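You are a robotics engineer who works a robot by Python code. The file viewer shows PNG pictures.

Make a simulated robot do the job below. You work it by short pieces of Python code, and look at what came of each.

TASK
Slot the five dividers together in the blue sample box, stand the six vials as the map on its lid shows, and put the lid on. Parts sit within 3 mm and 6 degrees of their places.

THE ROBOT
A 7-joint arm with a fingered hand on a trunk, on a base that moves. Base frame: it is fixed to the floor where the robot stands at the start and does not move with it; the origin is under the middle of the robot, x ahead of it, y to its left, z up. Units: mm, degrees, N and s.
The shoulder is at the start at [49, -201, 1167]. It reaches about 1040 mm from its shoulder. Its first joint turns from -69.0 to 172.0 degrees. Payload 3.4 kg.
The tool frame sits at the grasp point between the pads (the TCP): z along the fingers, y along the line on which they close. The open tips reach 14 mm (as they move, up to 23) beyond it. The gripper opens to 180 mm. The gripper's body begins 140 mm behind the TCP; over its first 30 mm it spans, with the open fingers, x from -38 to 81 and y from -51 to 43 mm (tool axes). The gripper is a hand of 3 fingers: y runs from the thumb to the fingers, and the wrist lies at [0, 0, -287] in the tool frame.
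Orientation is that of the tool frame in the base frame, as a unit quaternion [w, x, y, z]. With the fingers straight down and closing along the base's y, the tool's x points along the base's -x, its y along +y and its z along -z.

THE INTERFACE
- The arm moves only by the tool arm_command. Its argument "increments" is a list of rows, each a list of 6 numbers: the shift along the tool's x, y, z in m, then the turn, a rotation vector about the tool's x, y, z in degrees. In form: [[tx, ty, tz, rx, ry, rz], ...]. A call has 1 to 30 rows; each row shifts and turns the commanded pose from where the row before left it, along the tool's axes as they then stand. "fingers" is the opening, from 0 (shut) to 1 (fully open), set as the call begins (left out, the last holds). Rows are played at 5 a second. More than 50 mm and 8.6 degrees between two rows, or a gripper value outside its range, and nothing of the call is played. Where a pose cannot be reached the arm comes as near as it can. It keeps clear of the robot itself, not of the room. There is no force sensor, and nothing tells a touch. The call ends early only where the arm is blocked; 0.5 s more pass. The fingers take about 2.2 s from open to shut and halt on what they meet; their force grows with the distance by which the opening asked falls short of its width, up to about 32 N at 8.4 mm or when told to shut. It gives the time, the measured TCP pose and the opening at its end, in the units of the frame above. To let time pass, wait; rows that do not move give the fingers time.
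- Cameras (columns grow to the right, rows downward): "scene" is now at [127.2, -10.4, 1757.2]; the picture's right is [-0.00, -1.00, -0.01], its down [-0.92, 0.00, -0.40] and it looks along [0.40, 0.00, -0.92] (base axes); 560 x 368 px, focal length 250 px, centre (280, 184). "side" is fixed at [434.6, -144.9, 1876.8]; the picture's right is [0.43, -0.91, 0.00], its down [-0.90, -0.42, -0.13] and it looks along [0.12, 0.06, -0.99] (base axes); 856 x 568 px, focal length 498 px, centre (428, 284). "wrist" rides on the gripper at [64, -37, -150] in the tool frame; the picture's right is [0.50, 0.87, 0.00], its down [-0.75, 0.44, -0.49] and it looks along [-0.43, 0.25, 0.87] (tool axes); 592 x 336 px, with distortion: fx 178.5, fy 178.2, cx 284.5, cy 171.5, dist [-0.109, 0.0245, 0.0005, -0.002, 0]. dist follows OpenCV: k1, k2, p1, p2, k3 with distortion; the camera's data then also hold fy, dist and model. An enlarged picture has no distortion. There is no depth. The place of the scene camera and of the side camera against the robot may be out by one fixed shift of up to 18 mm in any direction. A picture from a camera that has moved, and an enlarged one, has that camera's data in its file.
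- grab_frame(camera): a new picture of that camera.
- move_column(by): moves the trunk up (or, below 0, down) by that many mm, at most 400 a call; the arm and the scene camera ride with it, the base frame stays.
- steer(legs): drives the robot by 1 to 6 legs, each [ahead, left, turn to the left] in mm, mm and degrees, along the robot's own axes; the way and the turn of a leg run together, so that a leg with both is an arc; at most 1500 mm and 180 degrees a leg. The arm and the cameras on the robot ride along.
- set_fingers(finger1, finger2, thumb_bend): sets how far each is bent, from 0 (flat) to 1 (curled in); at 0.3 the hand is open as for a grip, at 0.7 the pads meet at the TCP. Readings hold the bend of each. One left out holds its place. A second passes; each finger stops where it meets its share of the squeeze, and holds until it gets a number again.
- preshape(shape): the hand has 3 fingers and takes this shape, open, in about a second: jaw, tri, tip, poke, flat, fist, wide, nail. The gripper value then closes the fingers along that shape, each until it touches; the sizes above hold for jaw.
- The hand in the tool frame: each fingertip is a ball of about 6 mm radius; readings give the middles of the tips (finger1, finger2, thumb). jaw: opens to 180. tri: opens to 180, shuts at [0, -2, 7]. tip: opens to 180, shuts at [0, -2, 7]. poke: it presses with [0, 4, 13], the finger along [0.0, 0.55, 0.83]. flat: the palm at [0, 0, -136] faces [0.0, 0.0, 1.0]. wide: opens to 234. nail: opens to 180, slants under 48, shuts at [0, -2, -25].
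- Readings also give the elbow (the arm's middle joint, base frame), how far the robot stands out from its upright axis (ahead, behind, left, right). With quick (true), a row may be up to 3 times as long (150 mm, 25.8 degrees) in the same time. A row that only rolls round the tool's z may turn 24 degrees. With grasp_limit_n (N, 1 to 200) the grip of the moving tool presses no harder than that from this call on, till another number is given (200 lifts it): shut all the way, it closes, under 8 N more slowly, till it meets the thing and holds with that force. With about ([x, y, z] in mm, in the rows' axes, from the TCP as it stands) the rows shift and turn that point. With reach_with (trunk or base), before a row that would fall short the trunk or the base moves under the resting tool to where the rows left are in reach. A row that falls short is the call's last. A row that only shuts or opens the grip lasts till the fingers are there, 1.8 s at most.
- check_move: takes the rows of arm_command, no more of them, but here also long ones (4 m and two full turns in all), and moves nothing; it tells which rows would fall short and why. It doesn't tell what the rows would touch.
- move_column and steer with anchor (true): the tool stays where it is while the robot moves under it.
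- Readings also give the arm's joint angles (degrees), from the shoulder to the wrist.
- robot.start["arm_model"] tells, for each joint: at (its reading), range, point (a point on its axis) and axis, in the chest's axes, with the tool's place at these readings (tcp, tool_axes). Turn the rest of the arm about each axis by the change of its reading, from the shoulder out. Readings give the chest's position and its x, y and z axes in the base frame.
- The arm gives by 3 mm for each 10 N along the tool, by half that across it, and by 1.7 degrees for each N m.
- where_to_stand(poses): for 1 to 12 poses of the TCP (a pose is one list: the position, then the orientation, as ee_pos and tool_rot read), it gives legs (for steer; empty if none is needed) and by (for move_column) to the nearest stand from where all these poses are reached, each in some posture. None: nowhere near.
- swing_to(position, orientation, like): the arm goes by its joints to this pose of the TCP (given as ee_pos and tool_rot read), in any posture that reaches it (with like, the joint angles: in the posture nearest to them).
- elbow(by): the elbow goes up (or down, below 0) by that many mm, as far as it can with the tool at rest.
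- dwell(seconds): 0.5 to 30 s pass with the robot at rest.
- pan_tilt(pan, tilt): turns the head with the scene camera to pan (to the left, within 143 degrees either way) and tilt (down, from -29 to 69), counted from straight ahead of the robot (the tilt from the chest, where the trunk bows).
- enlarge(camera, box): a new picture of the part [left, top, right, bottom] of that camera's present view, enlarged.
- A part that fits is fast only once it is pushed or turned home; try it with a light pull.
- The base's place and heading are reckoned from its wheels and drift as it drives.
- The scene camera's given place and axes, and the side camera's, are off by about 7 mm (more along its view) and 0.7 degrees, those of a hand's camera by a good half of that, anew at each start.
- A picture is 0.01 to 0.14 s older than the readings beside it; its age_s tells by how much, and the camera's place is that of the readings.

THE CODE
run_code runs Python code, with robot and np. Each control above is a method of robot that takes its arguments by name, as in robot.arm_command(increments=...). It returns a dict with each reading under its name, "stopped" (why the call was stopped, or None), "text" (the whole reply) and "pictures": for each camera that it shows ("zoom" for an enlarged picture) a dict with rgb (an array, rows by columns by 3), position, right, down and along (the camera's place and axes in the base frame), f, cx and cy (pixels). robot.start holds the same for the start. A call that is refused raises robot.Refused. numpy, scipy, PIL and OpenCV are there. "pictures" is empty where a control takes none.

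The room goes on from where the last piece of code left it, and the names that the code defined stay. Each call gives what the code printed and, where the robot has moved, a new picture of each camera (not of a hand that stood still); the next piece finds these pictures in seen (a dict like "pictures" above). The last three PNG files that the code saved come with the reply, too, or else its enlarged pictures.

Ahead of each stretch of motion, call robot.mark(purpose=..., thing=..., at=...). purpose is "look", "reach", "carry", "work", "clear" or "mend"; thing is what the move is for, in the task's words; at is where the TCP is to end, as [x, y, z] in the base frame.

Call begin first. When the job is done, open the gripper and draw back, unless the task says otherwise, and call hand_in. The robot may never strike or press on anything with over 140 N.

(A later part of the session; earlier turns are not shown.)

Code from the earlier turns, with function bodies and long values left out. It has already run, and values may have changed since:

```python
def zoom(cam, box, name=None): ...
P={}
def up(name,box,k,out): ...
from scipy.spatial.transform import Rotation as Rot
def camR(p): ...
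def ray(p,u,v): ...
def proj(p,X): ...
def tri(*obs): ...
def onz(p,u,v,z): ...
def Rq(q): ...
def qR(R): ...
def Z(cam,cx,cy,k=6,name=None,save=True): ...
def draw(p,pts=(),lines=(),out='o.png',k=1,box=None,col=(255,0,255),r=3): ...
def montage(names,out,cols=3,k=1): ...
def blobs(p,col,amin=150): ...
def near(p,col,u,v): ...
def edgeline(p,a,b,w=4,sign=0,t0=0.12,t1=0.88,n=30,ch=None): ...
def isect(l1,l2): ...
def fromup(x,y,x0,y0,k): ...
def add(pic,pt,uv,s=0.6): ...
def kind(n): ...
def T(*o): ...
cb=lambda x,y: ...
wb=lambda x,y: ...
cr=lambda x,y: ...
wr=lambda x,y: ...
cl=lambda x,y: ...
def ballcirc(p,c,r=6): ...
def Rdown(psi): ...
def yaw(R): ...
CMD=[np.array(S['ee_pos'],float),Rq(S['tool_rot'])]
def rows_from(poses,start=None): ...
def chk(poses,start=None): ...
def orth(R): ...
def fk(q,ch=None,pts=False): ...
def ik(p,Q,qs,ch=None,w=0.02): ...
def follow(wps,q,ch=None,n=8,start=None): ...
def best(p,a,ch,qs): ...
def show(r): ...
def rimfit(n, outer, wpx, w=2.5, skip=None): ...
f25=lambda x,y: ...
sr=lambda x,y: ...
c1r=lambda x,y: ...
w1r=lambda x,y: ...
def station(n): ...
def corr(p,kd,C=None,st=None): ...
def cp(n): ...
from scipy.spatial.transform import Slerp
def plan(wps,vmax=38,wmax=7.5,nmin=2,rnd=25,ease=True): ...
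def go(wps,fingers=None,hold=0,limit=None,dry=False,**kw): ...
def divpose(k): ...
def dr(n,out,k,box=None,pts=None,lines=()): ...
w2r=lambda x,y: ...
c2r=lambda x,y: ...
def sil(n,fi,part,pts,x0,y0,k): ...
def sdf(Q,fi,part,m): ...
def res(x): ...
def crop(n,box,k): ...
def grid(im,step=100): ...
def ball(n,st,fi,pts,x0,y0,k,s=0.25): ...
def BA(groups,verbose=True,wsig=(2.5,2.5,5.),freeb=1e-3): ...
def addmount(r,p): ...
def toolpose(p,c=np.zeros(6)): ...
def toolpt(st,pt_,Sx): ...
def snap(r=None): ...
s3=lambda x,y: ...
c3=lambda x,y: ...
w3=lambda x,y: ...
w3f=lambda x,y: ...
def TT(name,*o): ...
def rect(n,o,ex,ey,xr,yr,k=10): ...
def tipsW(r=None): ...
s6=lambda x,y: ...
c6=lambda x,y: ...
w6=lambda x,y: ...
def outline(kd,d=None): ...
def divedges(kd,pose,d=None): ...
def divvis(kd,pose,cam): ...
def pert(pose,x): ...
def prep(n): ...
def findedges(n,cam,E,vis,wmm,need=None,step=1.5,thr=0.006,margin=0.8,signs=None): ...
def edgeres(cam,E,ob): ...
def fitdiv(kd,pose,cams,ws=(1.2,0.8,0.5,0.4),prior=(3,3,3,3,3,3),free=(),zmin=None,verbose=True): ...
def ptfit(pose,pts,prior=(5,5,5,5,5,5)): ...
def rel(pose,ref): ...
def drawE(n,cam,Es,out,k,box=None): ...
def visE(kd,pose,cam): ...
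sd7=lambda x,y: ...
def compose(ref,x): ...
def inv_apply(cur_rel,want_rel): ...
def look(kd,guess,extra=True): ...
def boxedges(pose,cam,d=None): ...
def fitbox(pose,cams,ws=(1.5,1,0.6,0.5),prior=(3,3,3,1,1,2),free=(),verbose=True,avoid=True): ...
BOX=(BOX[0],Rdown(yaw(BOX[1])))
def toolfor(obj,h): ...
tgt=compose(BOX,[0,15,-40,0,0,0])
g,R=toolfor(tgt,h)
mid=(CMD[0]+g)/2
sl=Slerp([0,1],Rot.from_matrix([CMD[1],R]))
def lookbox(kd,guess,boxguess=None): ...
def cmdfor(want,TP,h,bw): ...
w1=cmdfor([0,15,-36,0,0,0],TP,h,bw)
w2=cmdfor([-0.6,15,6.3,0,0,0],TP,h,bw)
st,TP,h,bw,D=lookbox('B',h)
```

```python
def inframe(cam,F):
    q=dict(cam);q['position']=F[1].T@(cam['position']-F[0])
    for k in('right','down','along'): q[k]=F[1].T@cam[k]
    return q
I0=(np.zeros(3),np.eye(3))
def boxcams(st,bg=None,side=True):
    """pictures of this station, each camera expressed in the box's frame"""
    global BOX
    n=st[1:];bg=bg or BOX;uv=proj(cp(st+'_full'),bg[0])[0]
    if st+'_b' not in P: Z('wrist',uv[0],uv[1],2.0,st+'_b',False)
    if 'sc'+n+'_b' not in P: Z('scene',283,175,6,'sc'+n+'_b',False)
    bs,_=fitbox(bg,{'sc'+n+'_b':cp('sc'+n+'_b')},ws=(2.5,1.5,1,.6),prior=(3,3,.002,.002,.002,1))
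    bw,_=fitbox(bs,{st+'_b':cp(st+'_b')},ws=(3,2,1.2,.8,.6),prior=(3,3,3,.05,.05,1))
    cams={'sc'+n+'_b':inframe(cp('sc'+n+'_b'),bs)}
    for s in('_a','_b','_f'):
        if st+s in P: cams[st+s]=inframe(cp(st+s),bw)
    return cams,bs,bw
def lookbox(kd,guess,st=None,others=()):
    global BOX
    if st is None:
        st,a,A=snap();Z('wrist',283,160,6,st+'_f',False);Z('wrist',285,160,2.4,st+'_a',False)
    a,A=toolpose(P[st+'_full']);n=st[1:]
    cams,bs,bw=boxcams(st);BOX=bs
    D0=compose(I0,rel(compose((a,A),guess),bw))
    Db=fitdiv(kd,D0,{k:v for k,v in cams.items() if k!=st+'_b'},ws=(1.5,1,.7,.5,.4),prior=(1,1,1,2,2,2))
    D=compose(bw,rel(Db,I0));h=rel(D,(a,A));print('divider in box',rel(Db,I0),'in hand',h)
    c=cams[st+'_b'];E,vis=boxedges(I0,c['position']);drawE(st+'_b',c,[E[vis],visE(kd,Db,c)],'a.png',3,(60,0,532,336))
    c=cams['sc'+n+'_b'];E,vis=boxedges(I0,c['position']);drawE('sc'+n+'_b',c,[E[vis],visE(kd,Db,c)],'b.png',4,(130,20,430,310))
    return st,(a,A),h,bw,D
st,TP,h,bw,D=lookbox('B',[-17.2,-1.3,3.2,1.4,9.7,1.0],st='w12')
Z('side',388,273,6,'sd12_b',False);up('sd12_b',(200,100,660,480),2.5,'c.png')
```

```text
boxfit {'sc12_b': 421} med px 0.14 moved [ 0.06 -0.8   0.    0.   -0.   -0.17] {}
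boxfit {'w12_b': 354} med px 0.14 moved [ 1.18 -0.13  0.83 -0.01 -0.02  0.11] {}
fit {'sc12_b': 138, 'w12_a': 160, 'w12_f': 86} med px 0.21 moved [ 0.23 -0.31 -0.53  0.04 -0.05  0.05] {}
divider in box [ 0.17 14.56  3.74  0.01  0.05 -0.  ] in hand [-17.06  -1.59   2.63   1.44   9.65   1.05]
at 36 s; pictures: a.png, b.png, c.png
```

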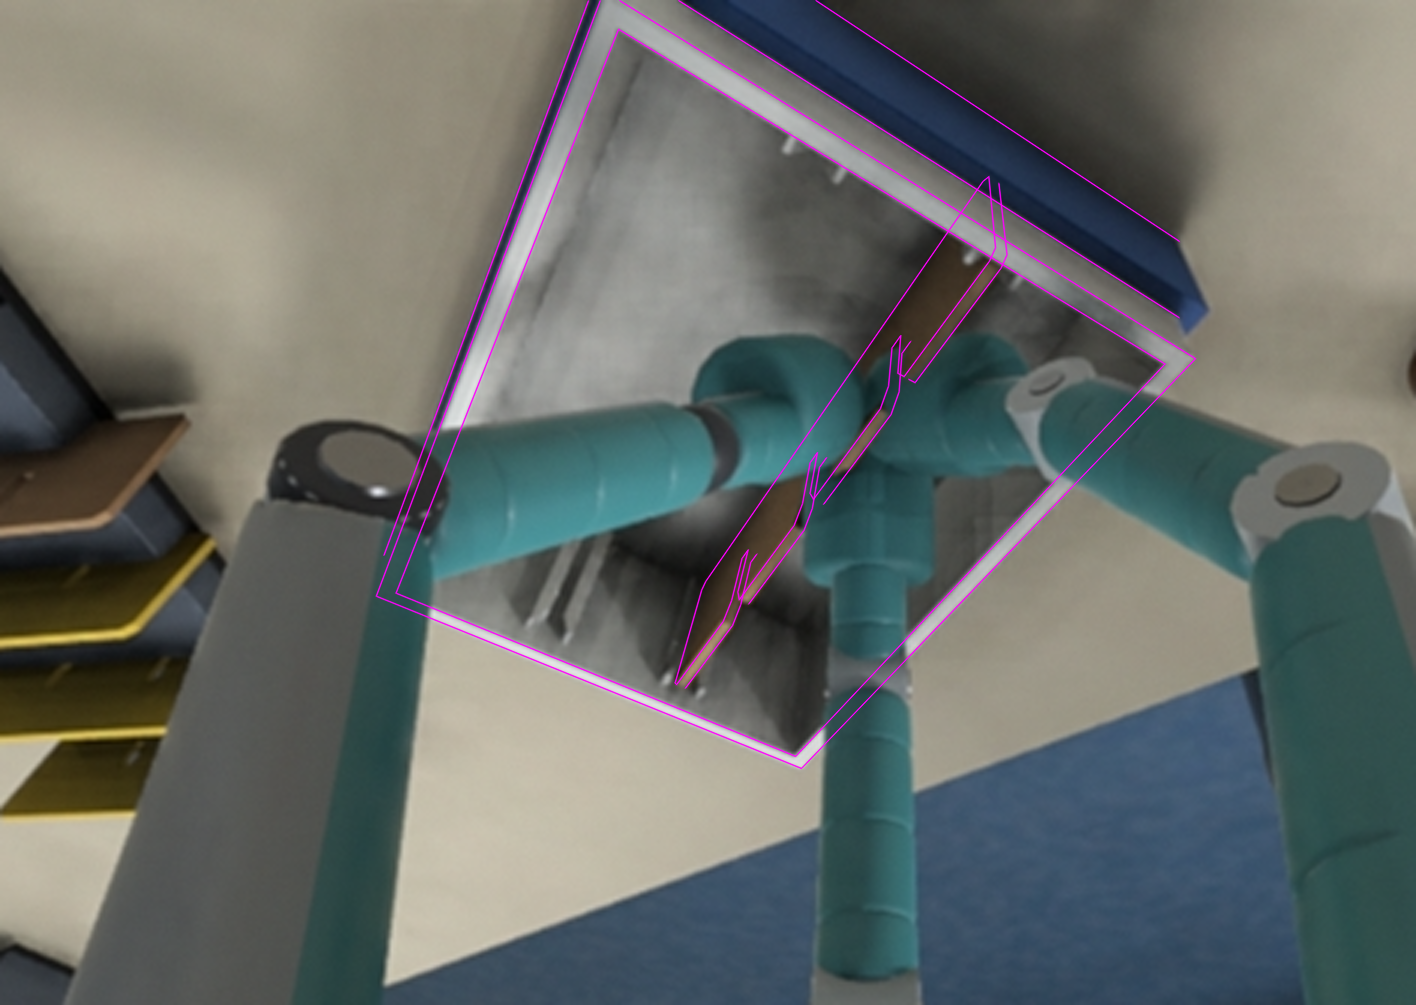

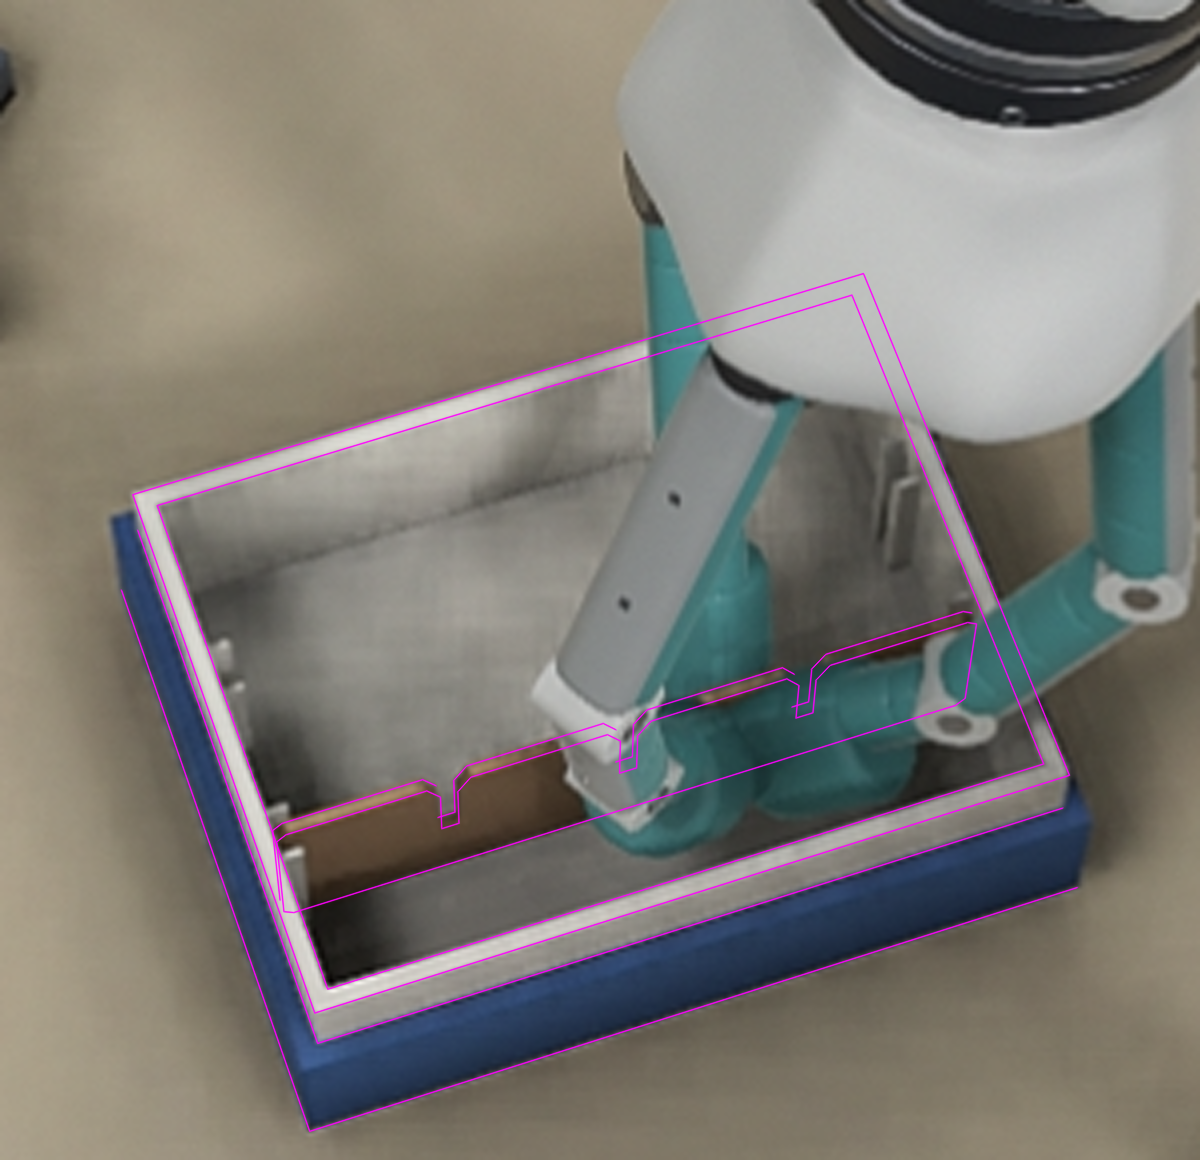

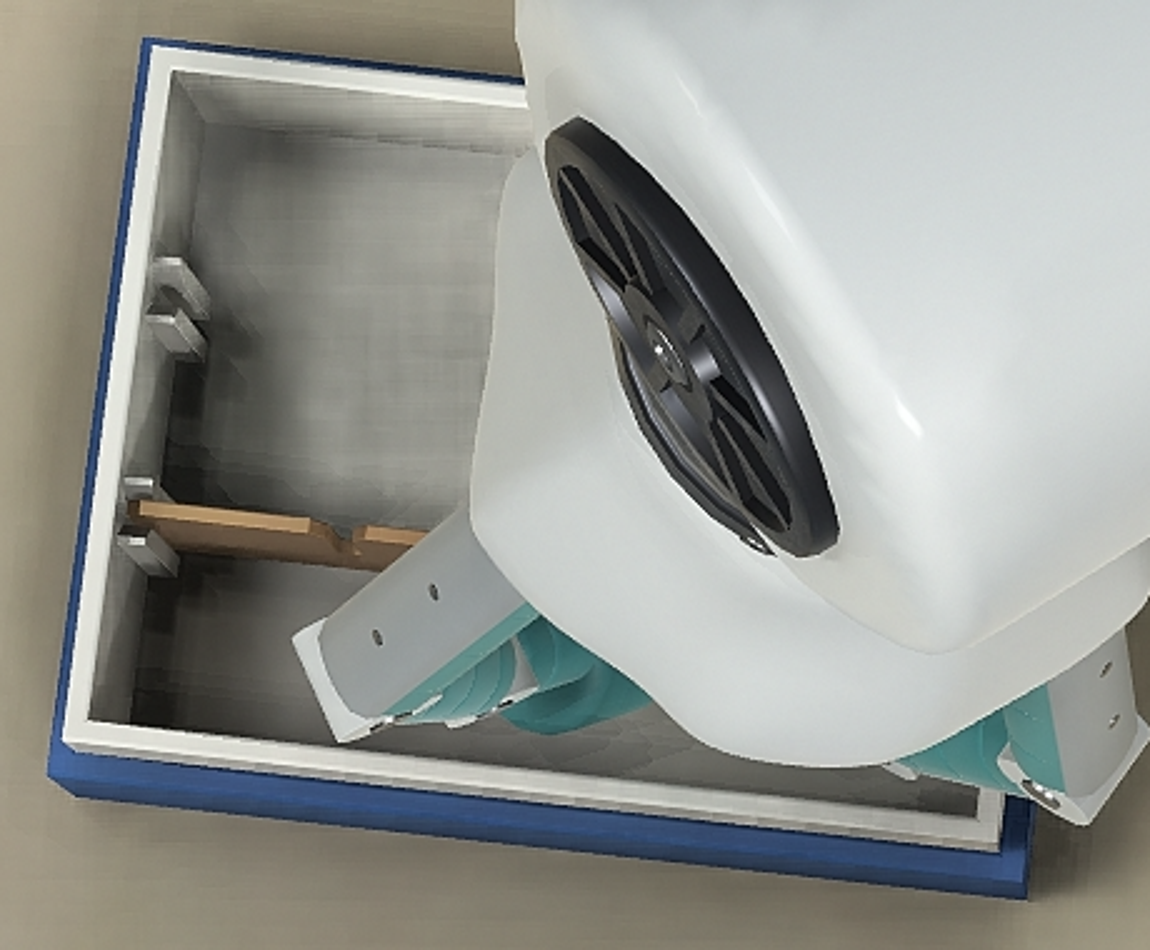

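```python
Z('side',330,208,6,'sd12_r',False);Z('scene',240,162,6,'sc12_r',False)
cams={n:cp(n) for n in['sd12_r','sc12_r']}
RK={}
e=Rdown(238.8)
base=np.array([628.4,156.7,886.6])
for i,k in enumerate(['B1','Y3','Y2','Y1']):
    ps=(base+e[:,1]*32*i,e)
    best_=None
    for dx in(-3,0,3):
      for dy in(-3,-1.5,0,1.5,3):
        q=compose(ps,[dx,dy,0,0,0,0]);E=divedges(k[0],q);sc_=sum(len(findedges(n,c,E,divvis(k[0],q,c['position']),.6,need=k[0],step=4)) for n,c in cams.items())
        if best_ is None or sc_>best_[0]: best_=(sc_,q)
    RK[k]=fitdiv(k[0],best_[1],cams,ws=(2,1.5,1,.7,.5),prior=(3,3,.5,1,1,2));print(k,RK[k][0],yaw(RK[k][1]),RK[k][1][:,2])
for n,o,k_,b in[('sd12_r','a.png',2,(150,0,750,568)),('sc12_r','b.png',4,(140,50,420,320))]: drawE(n,cams[n],[visE(k[0],RK[k],cams[n]) for k in RK],o,k_,b)
```

```text
fit {'sd12_r': 236, 'sc12_r': 207} med px 0.24 moved [ 0.2   0.5  -0.42  2.66 -0.01 -0.02] {}
B1 [630.71 158.58 887.02] 238.8170322979588 [ 0.04 -0.02 -1.  ]
fit {'sd12_r': 268, 'sc12_r': 204} med px 0.10 moved [-1.41 -0.16 -0.2  -0.16  0.18 -0.09] {}
Y3 [603.18 173.62 886.8 ] 238.88579890851946 [-0. -0. -1.]
fit {'sd12_r': 241, 'sc12_r': 197} med px 0.08 moved [-0.79 -0.41 -0.11 -2.12  0.43  0.01] {}
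Y2 [575.7  189.54 886.71] 238.79395306345864 [-0.04  0.01 -1.  ]
fit {'sd12_r': 257, 'sc12_r': 208} med px 0.12 moved [-1.38 -0.35  0.05  0.07 -0.02  0.33] {}
Y1 [548.58 206.66 886.55] 238.47392462474264 [ 0. -0. -1.]
at 36 s; pictures: a.png, b.png
```

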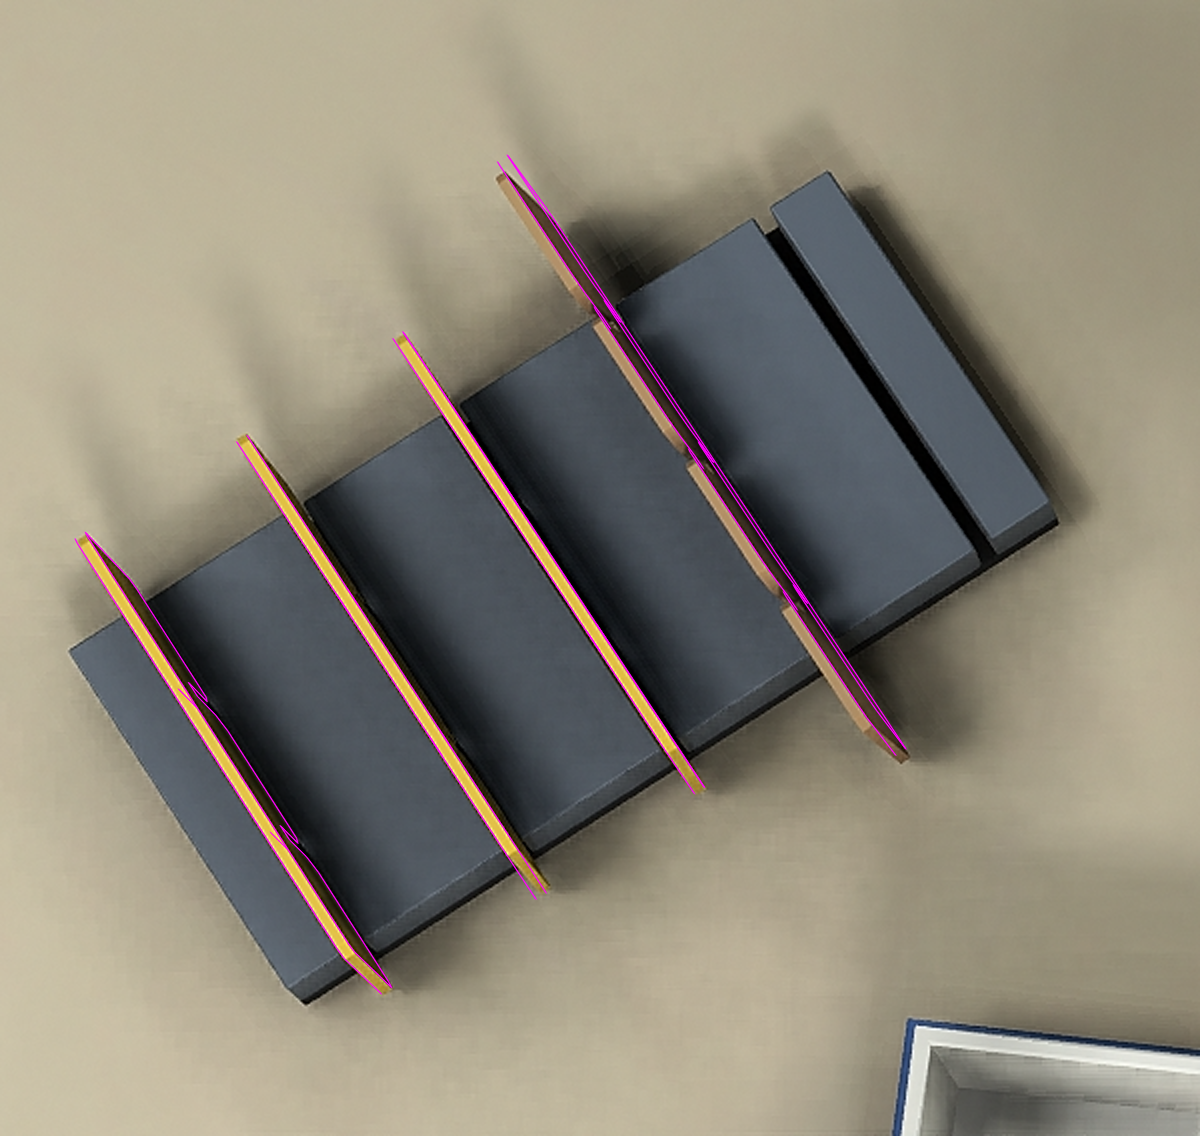

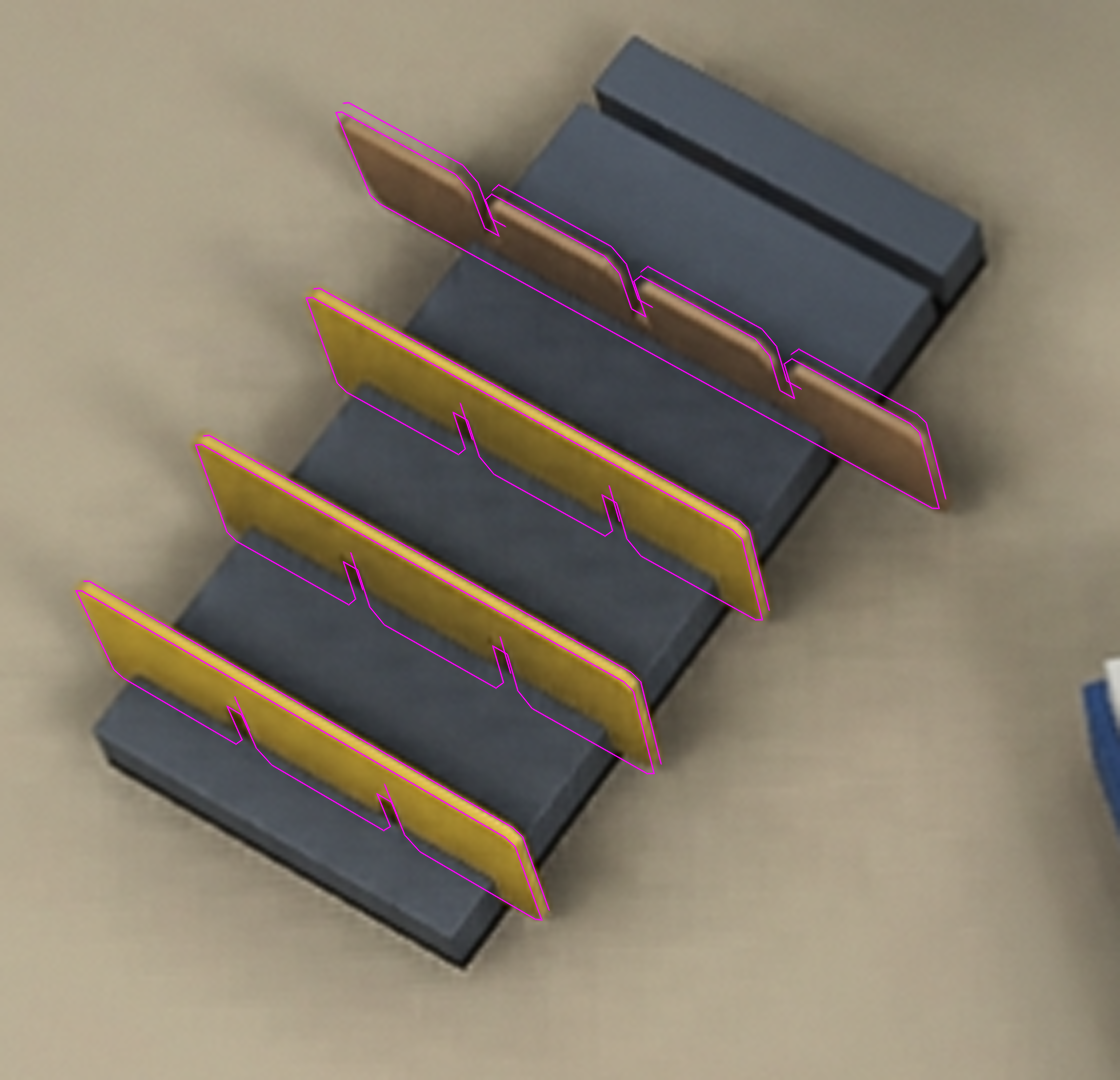

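```python
RK['B1']=fitdiv('B',compose((base,e),[-0.8,0.3,0,-3.5,0,0]),cams,ws=(1,.7,.5,.4),prior=(3,3,.5,1,1,2));print(RK['B1'][0],yaw(RK['B1'][1]),rel(RK['B1'],(base,e)))
def upright(ps):
    foot=ps[0]+ps[1]@[0,0,27];return np.array([foot[0],foot[1],886.6]),Rdown(yaw(ps[1]))
U=upright(RK['B1']);print(U[0])
g,R=toolfor(U,[-15,-1.6,-0.8,0,0,0]);g=g-[-0.8,0,0.7];R=Rdown(yaw(R)-0.25)
robot.mark(purpose='clear',thing='first brown divider',at=(CMD[0]+[0,0,40]).tolist())
r=robot.arm_command(increments=[[0]*6],fingers=22/180);show(r)
p0,R0=CMD[0].copy(),CMD[1].copy();sl=Slerp([0,1],Rot.from_matrix([R0,R]))
robot.mark(purpose='reach',thing='second brown divider',at=g.tolist())
r=go([(p0+[0,0,42],R0),((p0+g)/2+[0,0,55],sl(.55).as_matrix()),(g+[0,0,42],R),(g+[0,0,22],R)],vmax=30,rnd=16,hold=1)
st,a,A=snap();Z('wrist',285,160,2.4,st+'_a',False);Z('wrist',283,160,6,st+'_f',False)
Bw=fitdiv('B',RK['B1'],{st+'_a':cp(st+'_a')},ws=(2.5,1.5,1,.6,.4),prior=(2,2,1,.3,.3,.5));print('rel tool',rel(Bw,(a,A)),'upright',rel(upright(Bw),(a,A)))
drawE(st+'_a',cp(st+'_a'),[visE('B',Bw,cp(st+'_a'))],'a.png',3,(100,0,500,336))
```

```text
fit {'sd12_r': 186, 'sc12_r': 243} med px 0.16 moved [ 0.13  0.73 -0.06  5.05  0.19  0.02] {}
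[627.87 157.8  886.7 ] 238.7853564181748 [-0.67  1.02 -0.1   1.55  0.19  0.01]
[628.45 157.35 886.6 ]
t 36.8 stopped None pos [521.2, -18.4, 885.2] yaw 289.84 z-axis tilt deg [-4.36  8.5 ] grip 23.6 tips [[14.7, 9.2, 6.8], [-14.8, 8.4, 7.2], [-0.7, -17.0, 6.8]] q [102.3, 32.2, -100.6, 92.6, -76.4, 77.9, 38.3]
   err [-1.07  0.42 -0.13] [ 0.11 -0.31  0.12] chest [32.5, -4.1, 1170.0] [0.3, -3.5, -0.2]
t 39.6 stopped None pos [619.9, 145.0, 909.0] yaw 238.41 z-axis tilt deg [-0.1  -0.06] grip 23.6 tips [[14.7, 9.2, 6.8], [-14.8, 8.4, 7.2], [-0.7, -17.0, 6.8]] q [105.8, -2.3, -105.7, 52.6, -72.1, 83.8, 84.1]
   err [-0.21 -0.35  1.9 ] [-0.06  0.1  -0.13] chest [32.8, -1.1, 1168.9] [0.3, -3.6, -0.2]
w13 cam-based tool [618.32 144.86 909.24] yaw 238.35 tilt [-0.1  -0.04] minus cmd [-1.79 -0.48  2.14] -0.18
fit {'w13_a': 268} med px 0.19 moved [ 0.19 -0.16  0.29  2.7  -0.84  0.19] {}
rel tool [-15.87  -1.53  22.79   4.32  -0.75  -0.26] upright [-16.19  -3.54  22.61   0.07  -0.09  -0.29]
at 40 s; pictures: scene, wrist, side, a.png
```

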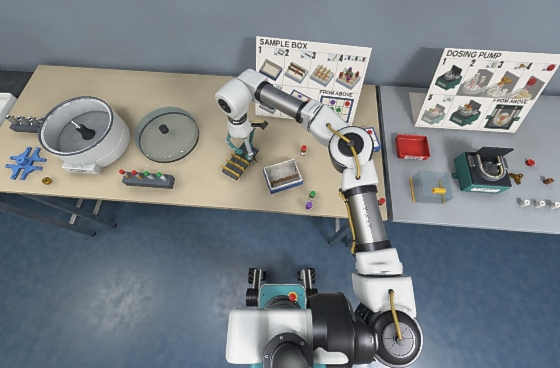

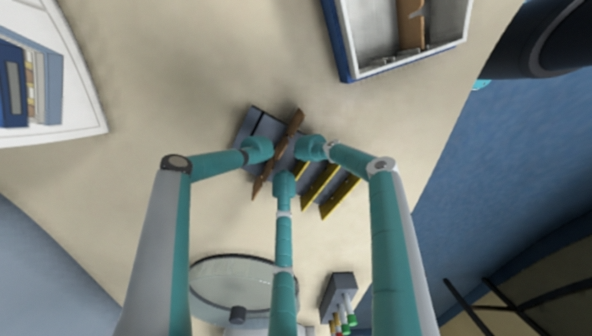

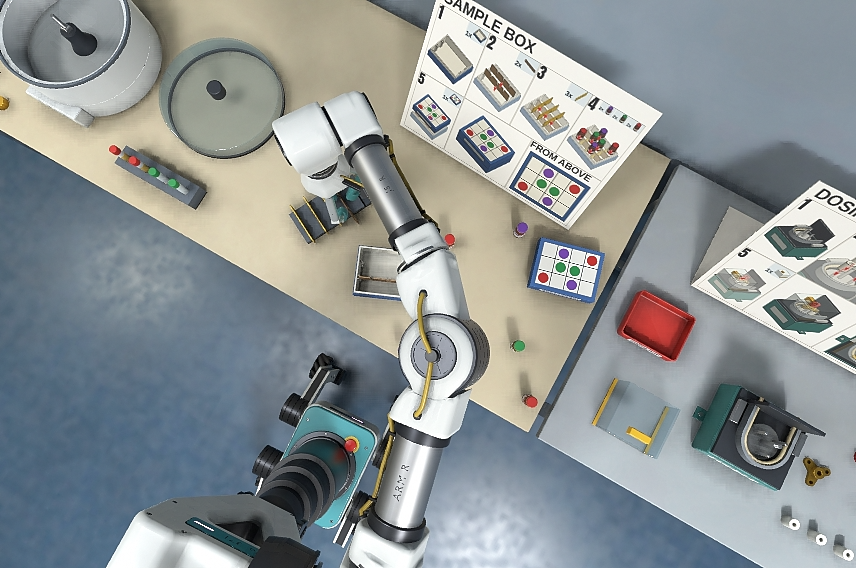

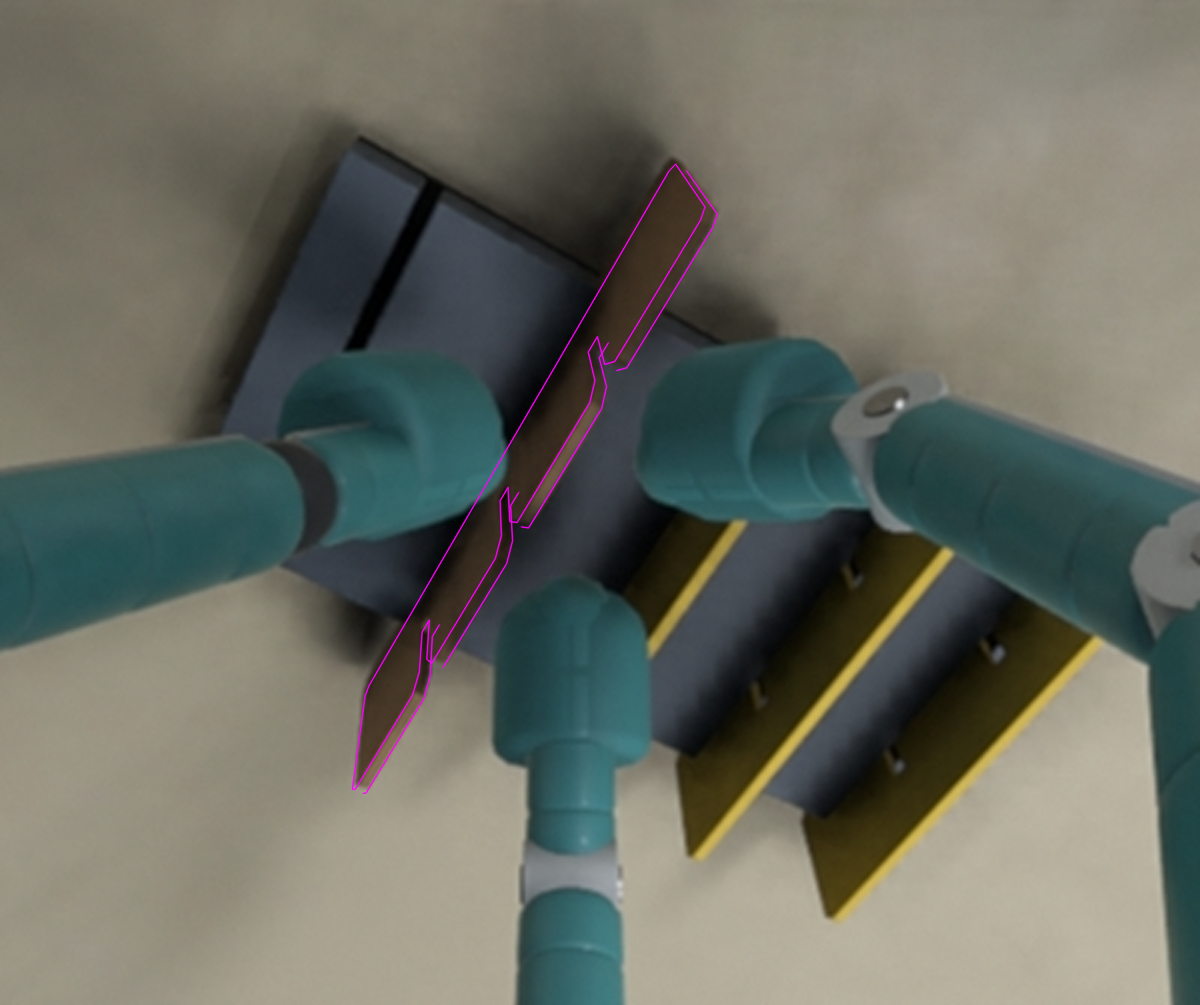

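```python
cur=rel(upright(Bw),(a,A));cur[3:5]=0
g,R=inv_apply(cur,[-15,-1.9,-0.8,0,0,0.3]);g[2]=885.1
r=go([(g+[0,0,14],R),(g,R)],vmax=8,rnd=3,hold=1)
r=robot.arm_command(increments=[[0]*6]*4,fingers=1/180,grasp_limit_n=12);show(r)
st,a,A,h=look('B',[-15,-1.5,-0.8,1,0,0.3])
```

```text
t 41.3 stopped None pos [621.0, 146.1, 885.0] yaw 238.92 z-axis tilt deg [-0.21  0.14] grip 23.6 tips [[14.7, 9.2, 6.8], [-14.8, 8.4, 7.2], [-0.7, -17.0, 6.8]] q [103.8, -2.5, -106.4, 52.0, -73.1, 82.2, 83.3]
   err [-1.25  0.69 -0.1 ] [ 0.14  0.21 -0.2 ] chest [32.7, -1.4, 1168.9] [0.3, -3.5, -0.2]
t 43.2 stopped None pos [621.1, 146.0, 884.9] yaw 238.92 z-axis tilt deg [-0.21  0.14] grip 3.5 tips [[4.6, 2.0, 6.5], [-4.0, 2.0, 6.8], [0.0, -8.3, 6.1]] q [103.8, -2.5, -106.4, 52.0, -73.1, 82.1, 83.3]
   err [-1.15  0.59 -0.2 ] [ 0.14  0.21 -0.2 ] chest [32.7, -1.4, 1168.9] [0.3, -3.5, -0.2]
w14 cam-based tool [621.42 144.36 885.53] yaw 238.92 tilt [-0.06  0.11] minus cmd [-0.83 -1.05  0.43] -0.21
fit {'w14_a': 188, 'w14_f': 45} med px 0.21 moved [ 0.83 -1.25 -0.67 -0.83  0.41 -0.19] {}
in hand [-14.16  -2.74  -1.49   0.17   0.41   0.11]
at 43 s; pictures: scene, wrist, side, a.png
```

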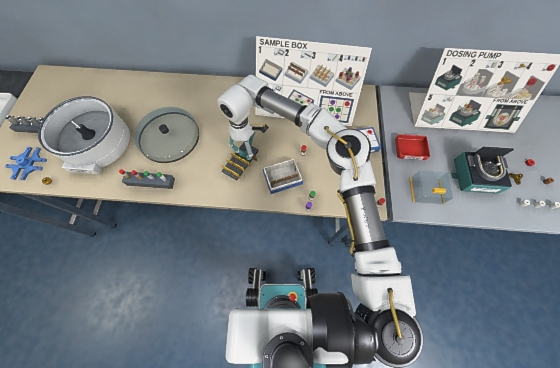

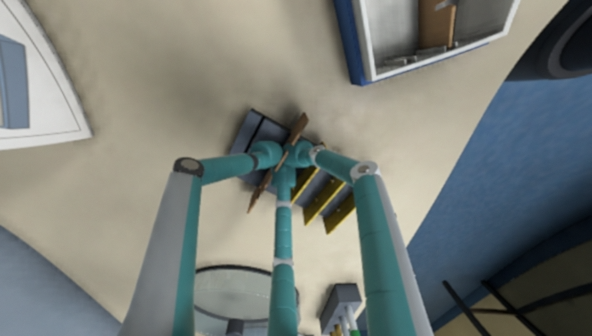

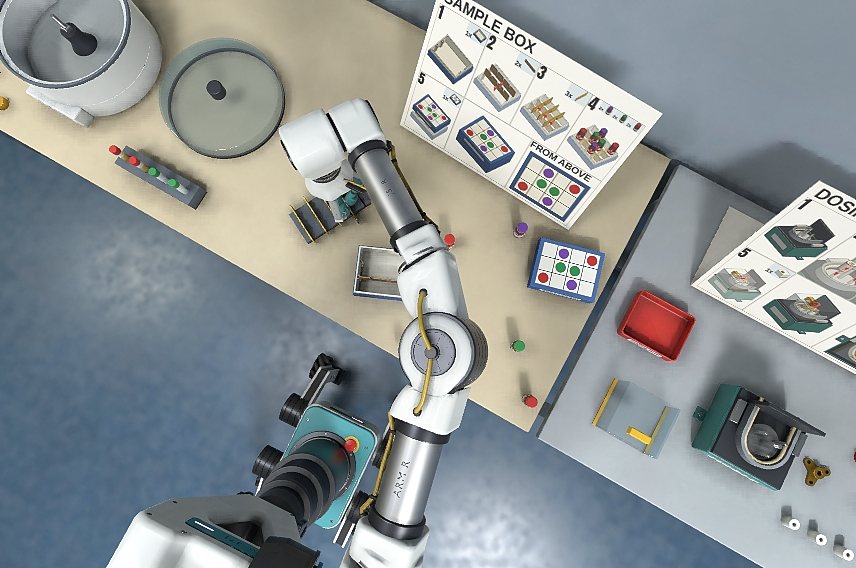

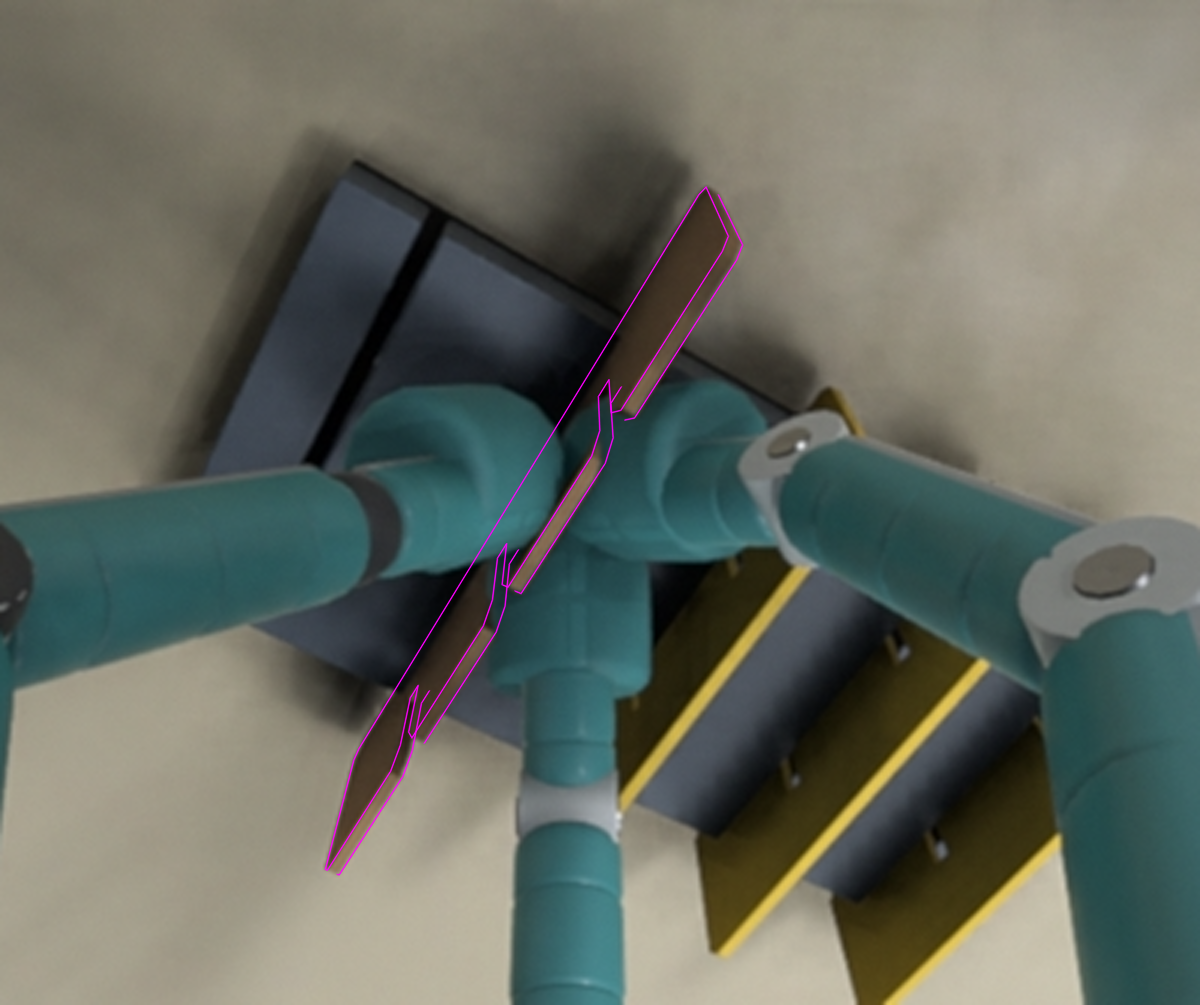

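```python
def carry(h,want,top=958):
    g,R=toolfor(compose(BOX,want),h);p0,R0=CMD[0].copy(),CMD[1].copy();sl=Slerp([0,1],Rot.from_matrix([R0,R]))
    up_=p0.copy();up_[2]=top-8;mid=(p0+g)/2;mid[2]=top;e_=g.copy();e_[2]=max(top-6,g[2]+6)
    poses=[(p0+[0,0,3],R0),(p0+[0,0,10],R0),(p0+[0,0,22],R0)]
    save=list(CMD);CMD[:]=poses[-1]
    poses+=plan([(up_,R0),(mid,sl(.55).as_matrix()),(e_,R),(g,R)],vmax=30,rnd=14);CMD[:]=save
    poses+=[poses[-1]]*2
    rows=rows_from(poses);t=robot.check_move(increments=rows)['text'].split('\n')[0];assert 'every row' in t,t
    r=robot.arm_command(increments=rows);CMD[:]=poses[-1];show(r);return r
robot.mark(purpose='carry',thing='second brown divider',at=toolfor(compose(BOX,[0,-15,4,0,0,0]),h)[0].tolist())
r=carry(h,[0,-15,-48,0,0,0])
st,a,A,h=look('B',h)
st,TP,h,bw,D=lookbox('B',h,st=st)
```

```text
t 46.5 stopped None pos [546.5, -7.5, 937.1] yaw 288.80 z-axis tilt deg [-0.31  0.36] grip 3.5 tips [[4.6, 2.0, 6.5], [-4.0, 2.0, 6.8], [0.0, -8.3, 6.1]] q [110.1, 24.4, -102.2, 87.5, -76.3, 84.6, 42.1]
   err [-0.17 -1.17  0.22] [ 0.03  0.01 -0.26] chest [33.3, -3.4, 1169.7] [0.3, -3.5, -0.2]
w15 cam-based tool [547.62  -8.37 936.72] yaw 288.82 tilt [-0.31  0.38] minus cmd [ 0.95 -2.04 -0.16] -0.24
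fit {'w15_a': 208, 'w15_f': 78} med px 0.21 moved [-0.1  -0.01 -0.11  1.01  0.28  0.51] {}
in hand [-14.26  -2.75  -1.6    1.18   0.68   0.62]
boxfit {'sc15_b': 424} med px 0.15 moved [-0.06 -0.3   0.    0.   -0.   -0.04] {}
boxfit {'w15_b': 342} med px 0.08 moved [ 1.85 -1.38  0.37  0.   -0.    0.08] {}
fit {'sc15_b': 148, 'w15_a': 211, 'w15_f': 78} med px 0.21 moved [ 0.12 -0.16 -0.58 -0.07  0.15 -0.05] {}
divider in box [  0.47 -13.78 -48.92   0.93   0.38   0.67] in hand [-14.14  -2.9   -2.19   1.11   0.83   0.57]
at 47 s; pictures: scene, wrist, side, a.png, b.png
```

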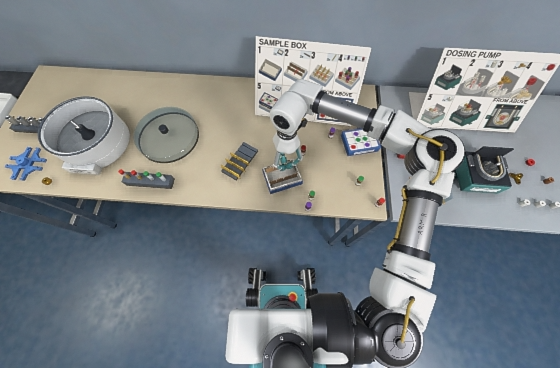

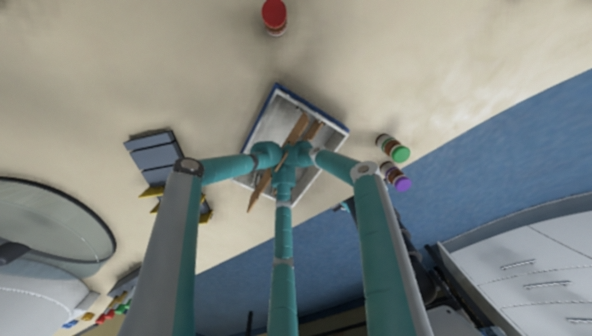

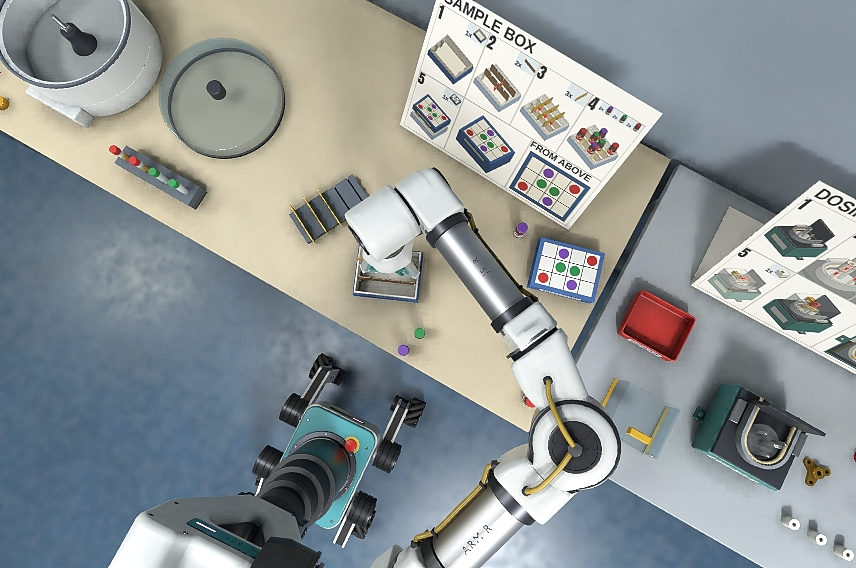

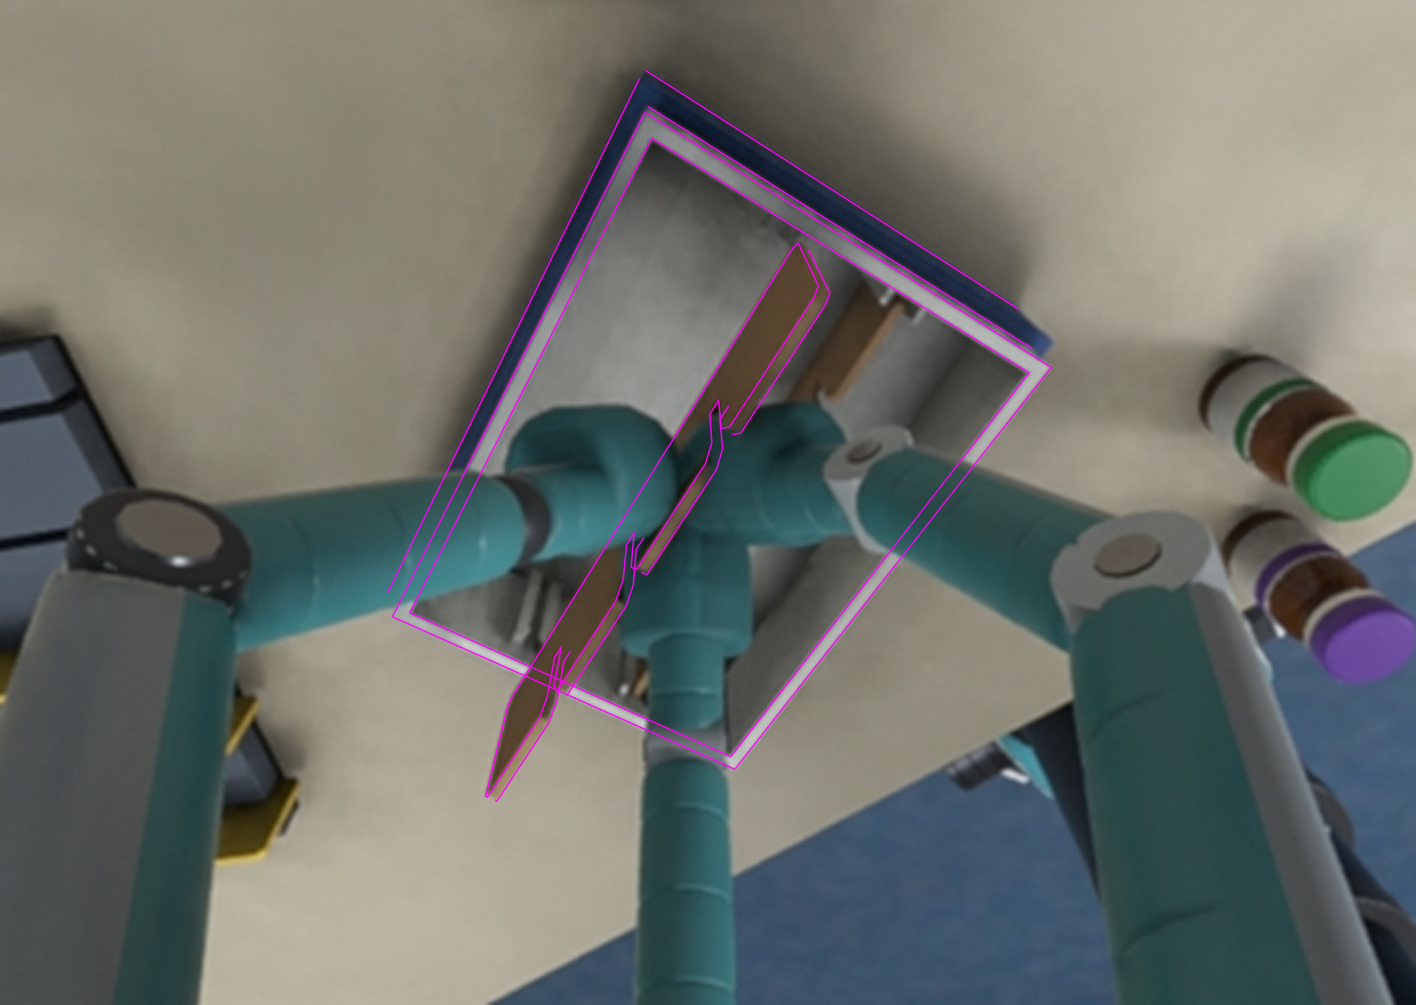

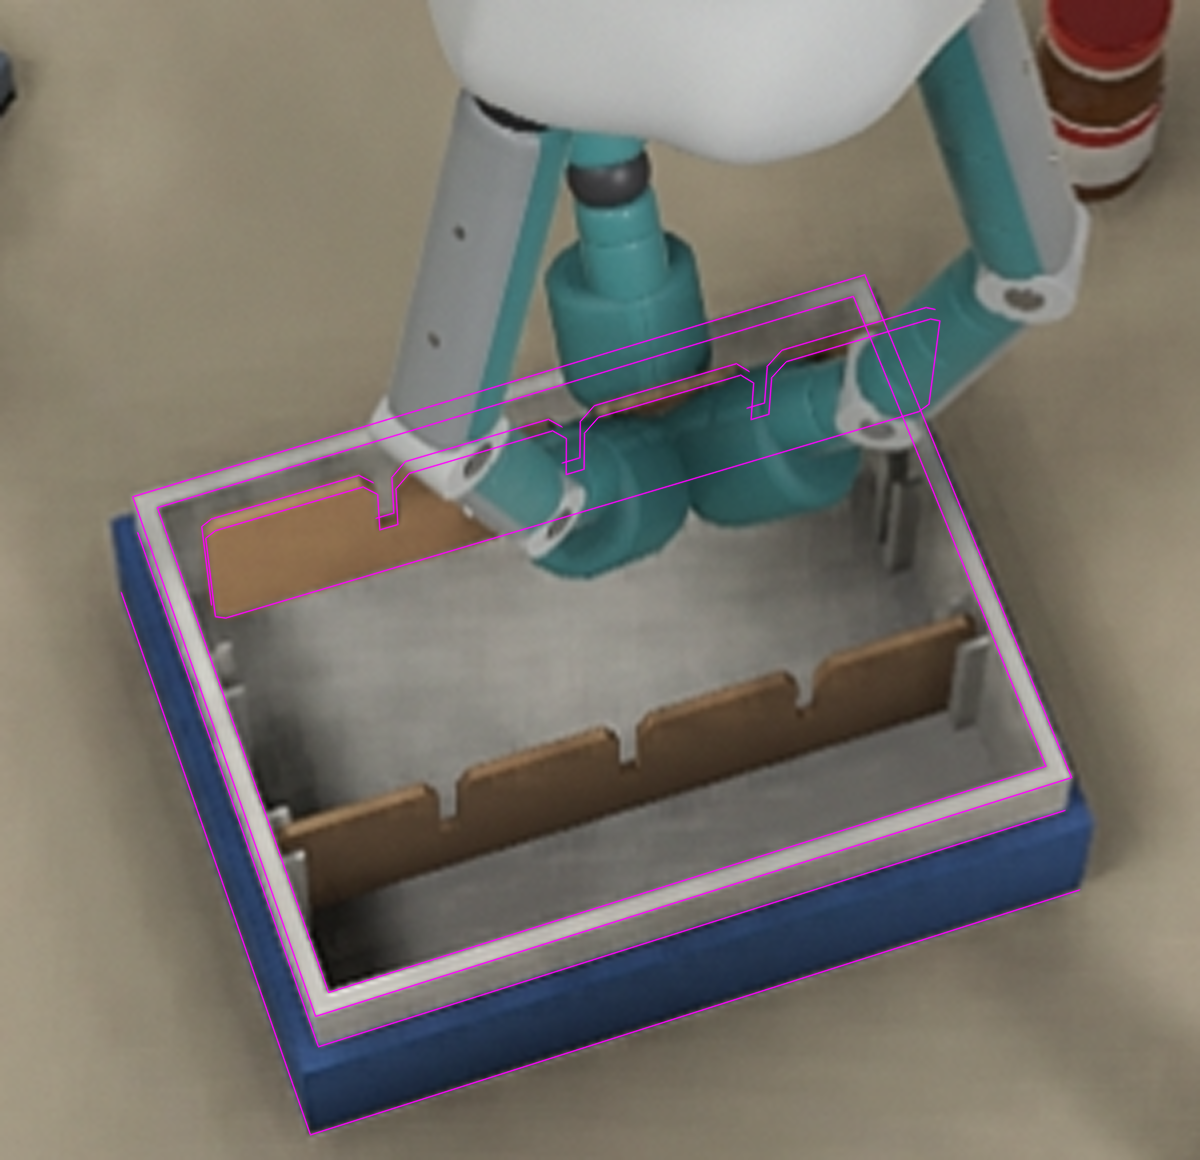

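```python
w1=cmdfor([0.2,-15,-38,0,0,0],TP,h,bw);w2=cmdfor([0.2,-15,-17,0,0,0],TP,h,bw)
r=go([w1,w2],vmax=7,rnd=3,hold=1)
st,TP,h,bw,D=lookbox('B',h)
```

```text
t 48.3 stopped None pos [548.0, -5.5, 906.0] yaw 289.94 z-axis tilt deg [-1.45  0.32] grip 3.5 tips [[4.6, 2.0, 6.5], [-4.0, 2.0, 6.8], [0.0, -8.3, 6.1]] q [107.2, 24.0, -103.1, 86.7, -77.6, 82.9, 40.6]
   err [0.14 0.15 1.09] [-0.05  0.15  0.22] chest [33.3, -3.2, 1169.7] [0.3, -3.5, -0.2]
w16 cam-based tool [546.91  -6.58 907.31] yaw 289.97 tilt [-1.35  0.43] minus cmd [-0.96 -0.93  2.4 ] 0.25
boxfit {'sc16_b': 429} med px 0.15 moved [-0.03 -0.01  0.    0.   -0.    0.01] {}
boxfit {'w16_b': 406} med px 0.16 moved [ 0.88 -0.03 -1.43 -0.05  0.06 -0.08] {}
fit {'sc16_b': 131, 'w16_a': 205, 'w16_f': 77} med px 0.21 moved [ 0.07  0.04  0.11  0.14 -0.15  0.07] {}
divider in box [ -0.38 -14.72 -17.66   0.17  -0.24  -0.27] in hand [-14.07  -2.86  -2.08   1.25   0.68   0.64]
at 48 s; pictures: scene, wrist, side, a.png, b.png
```

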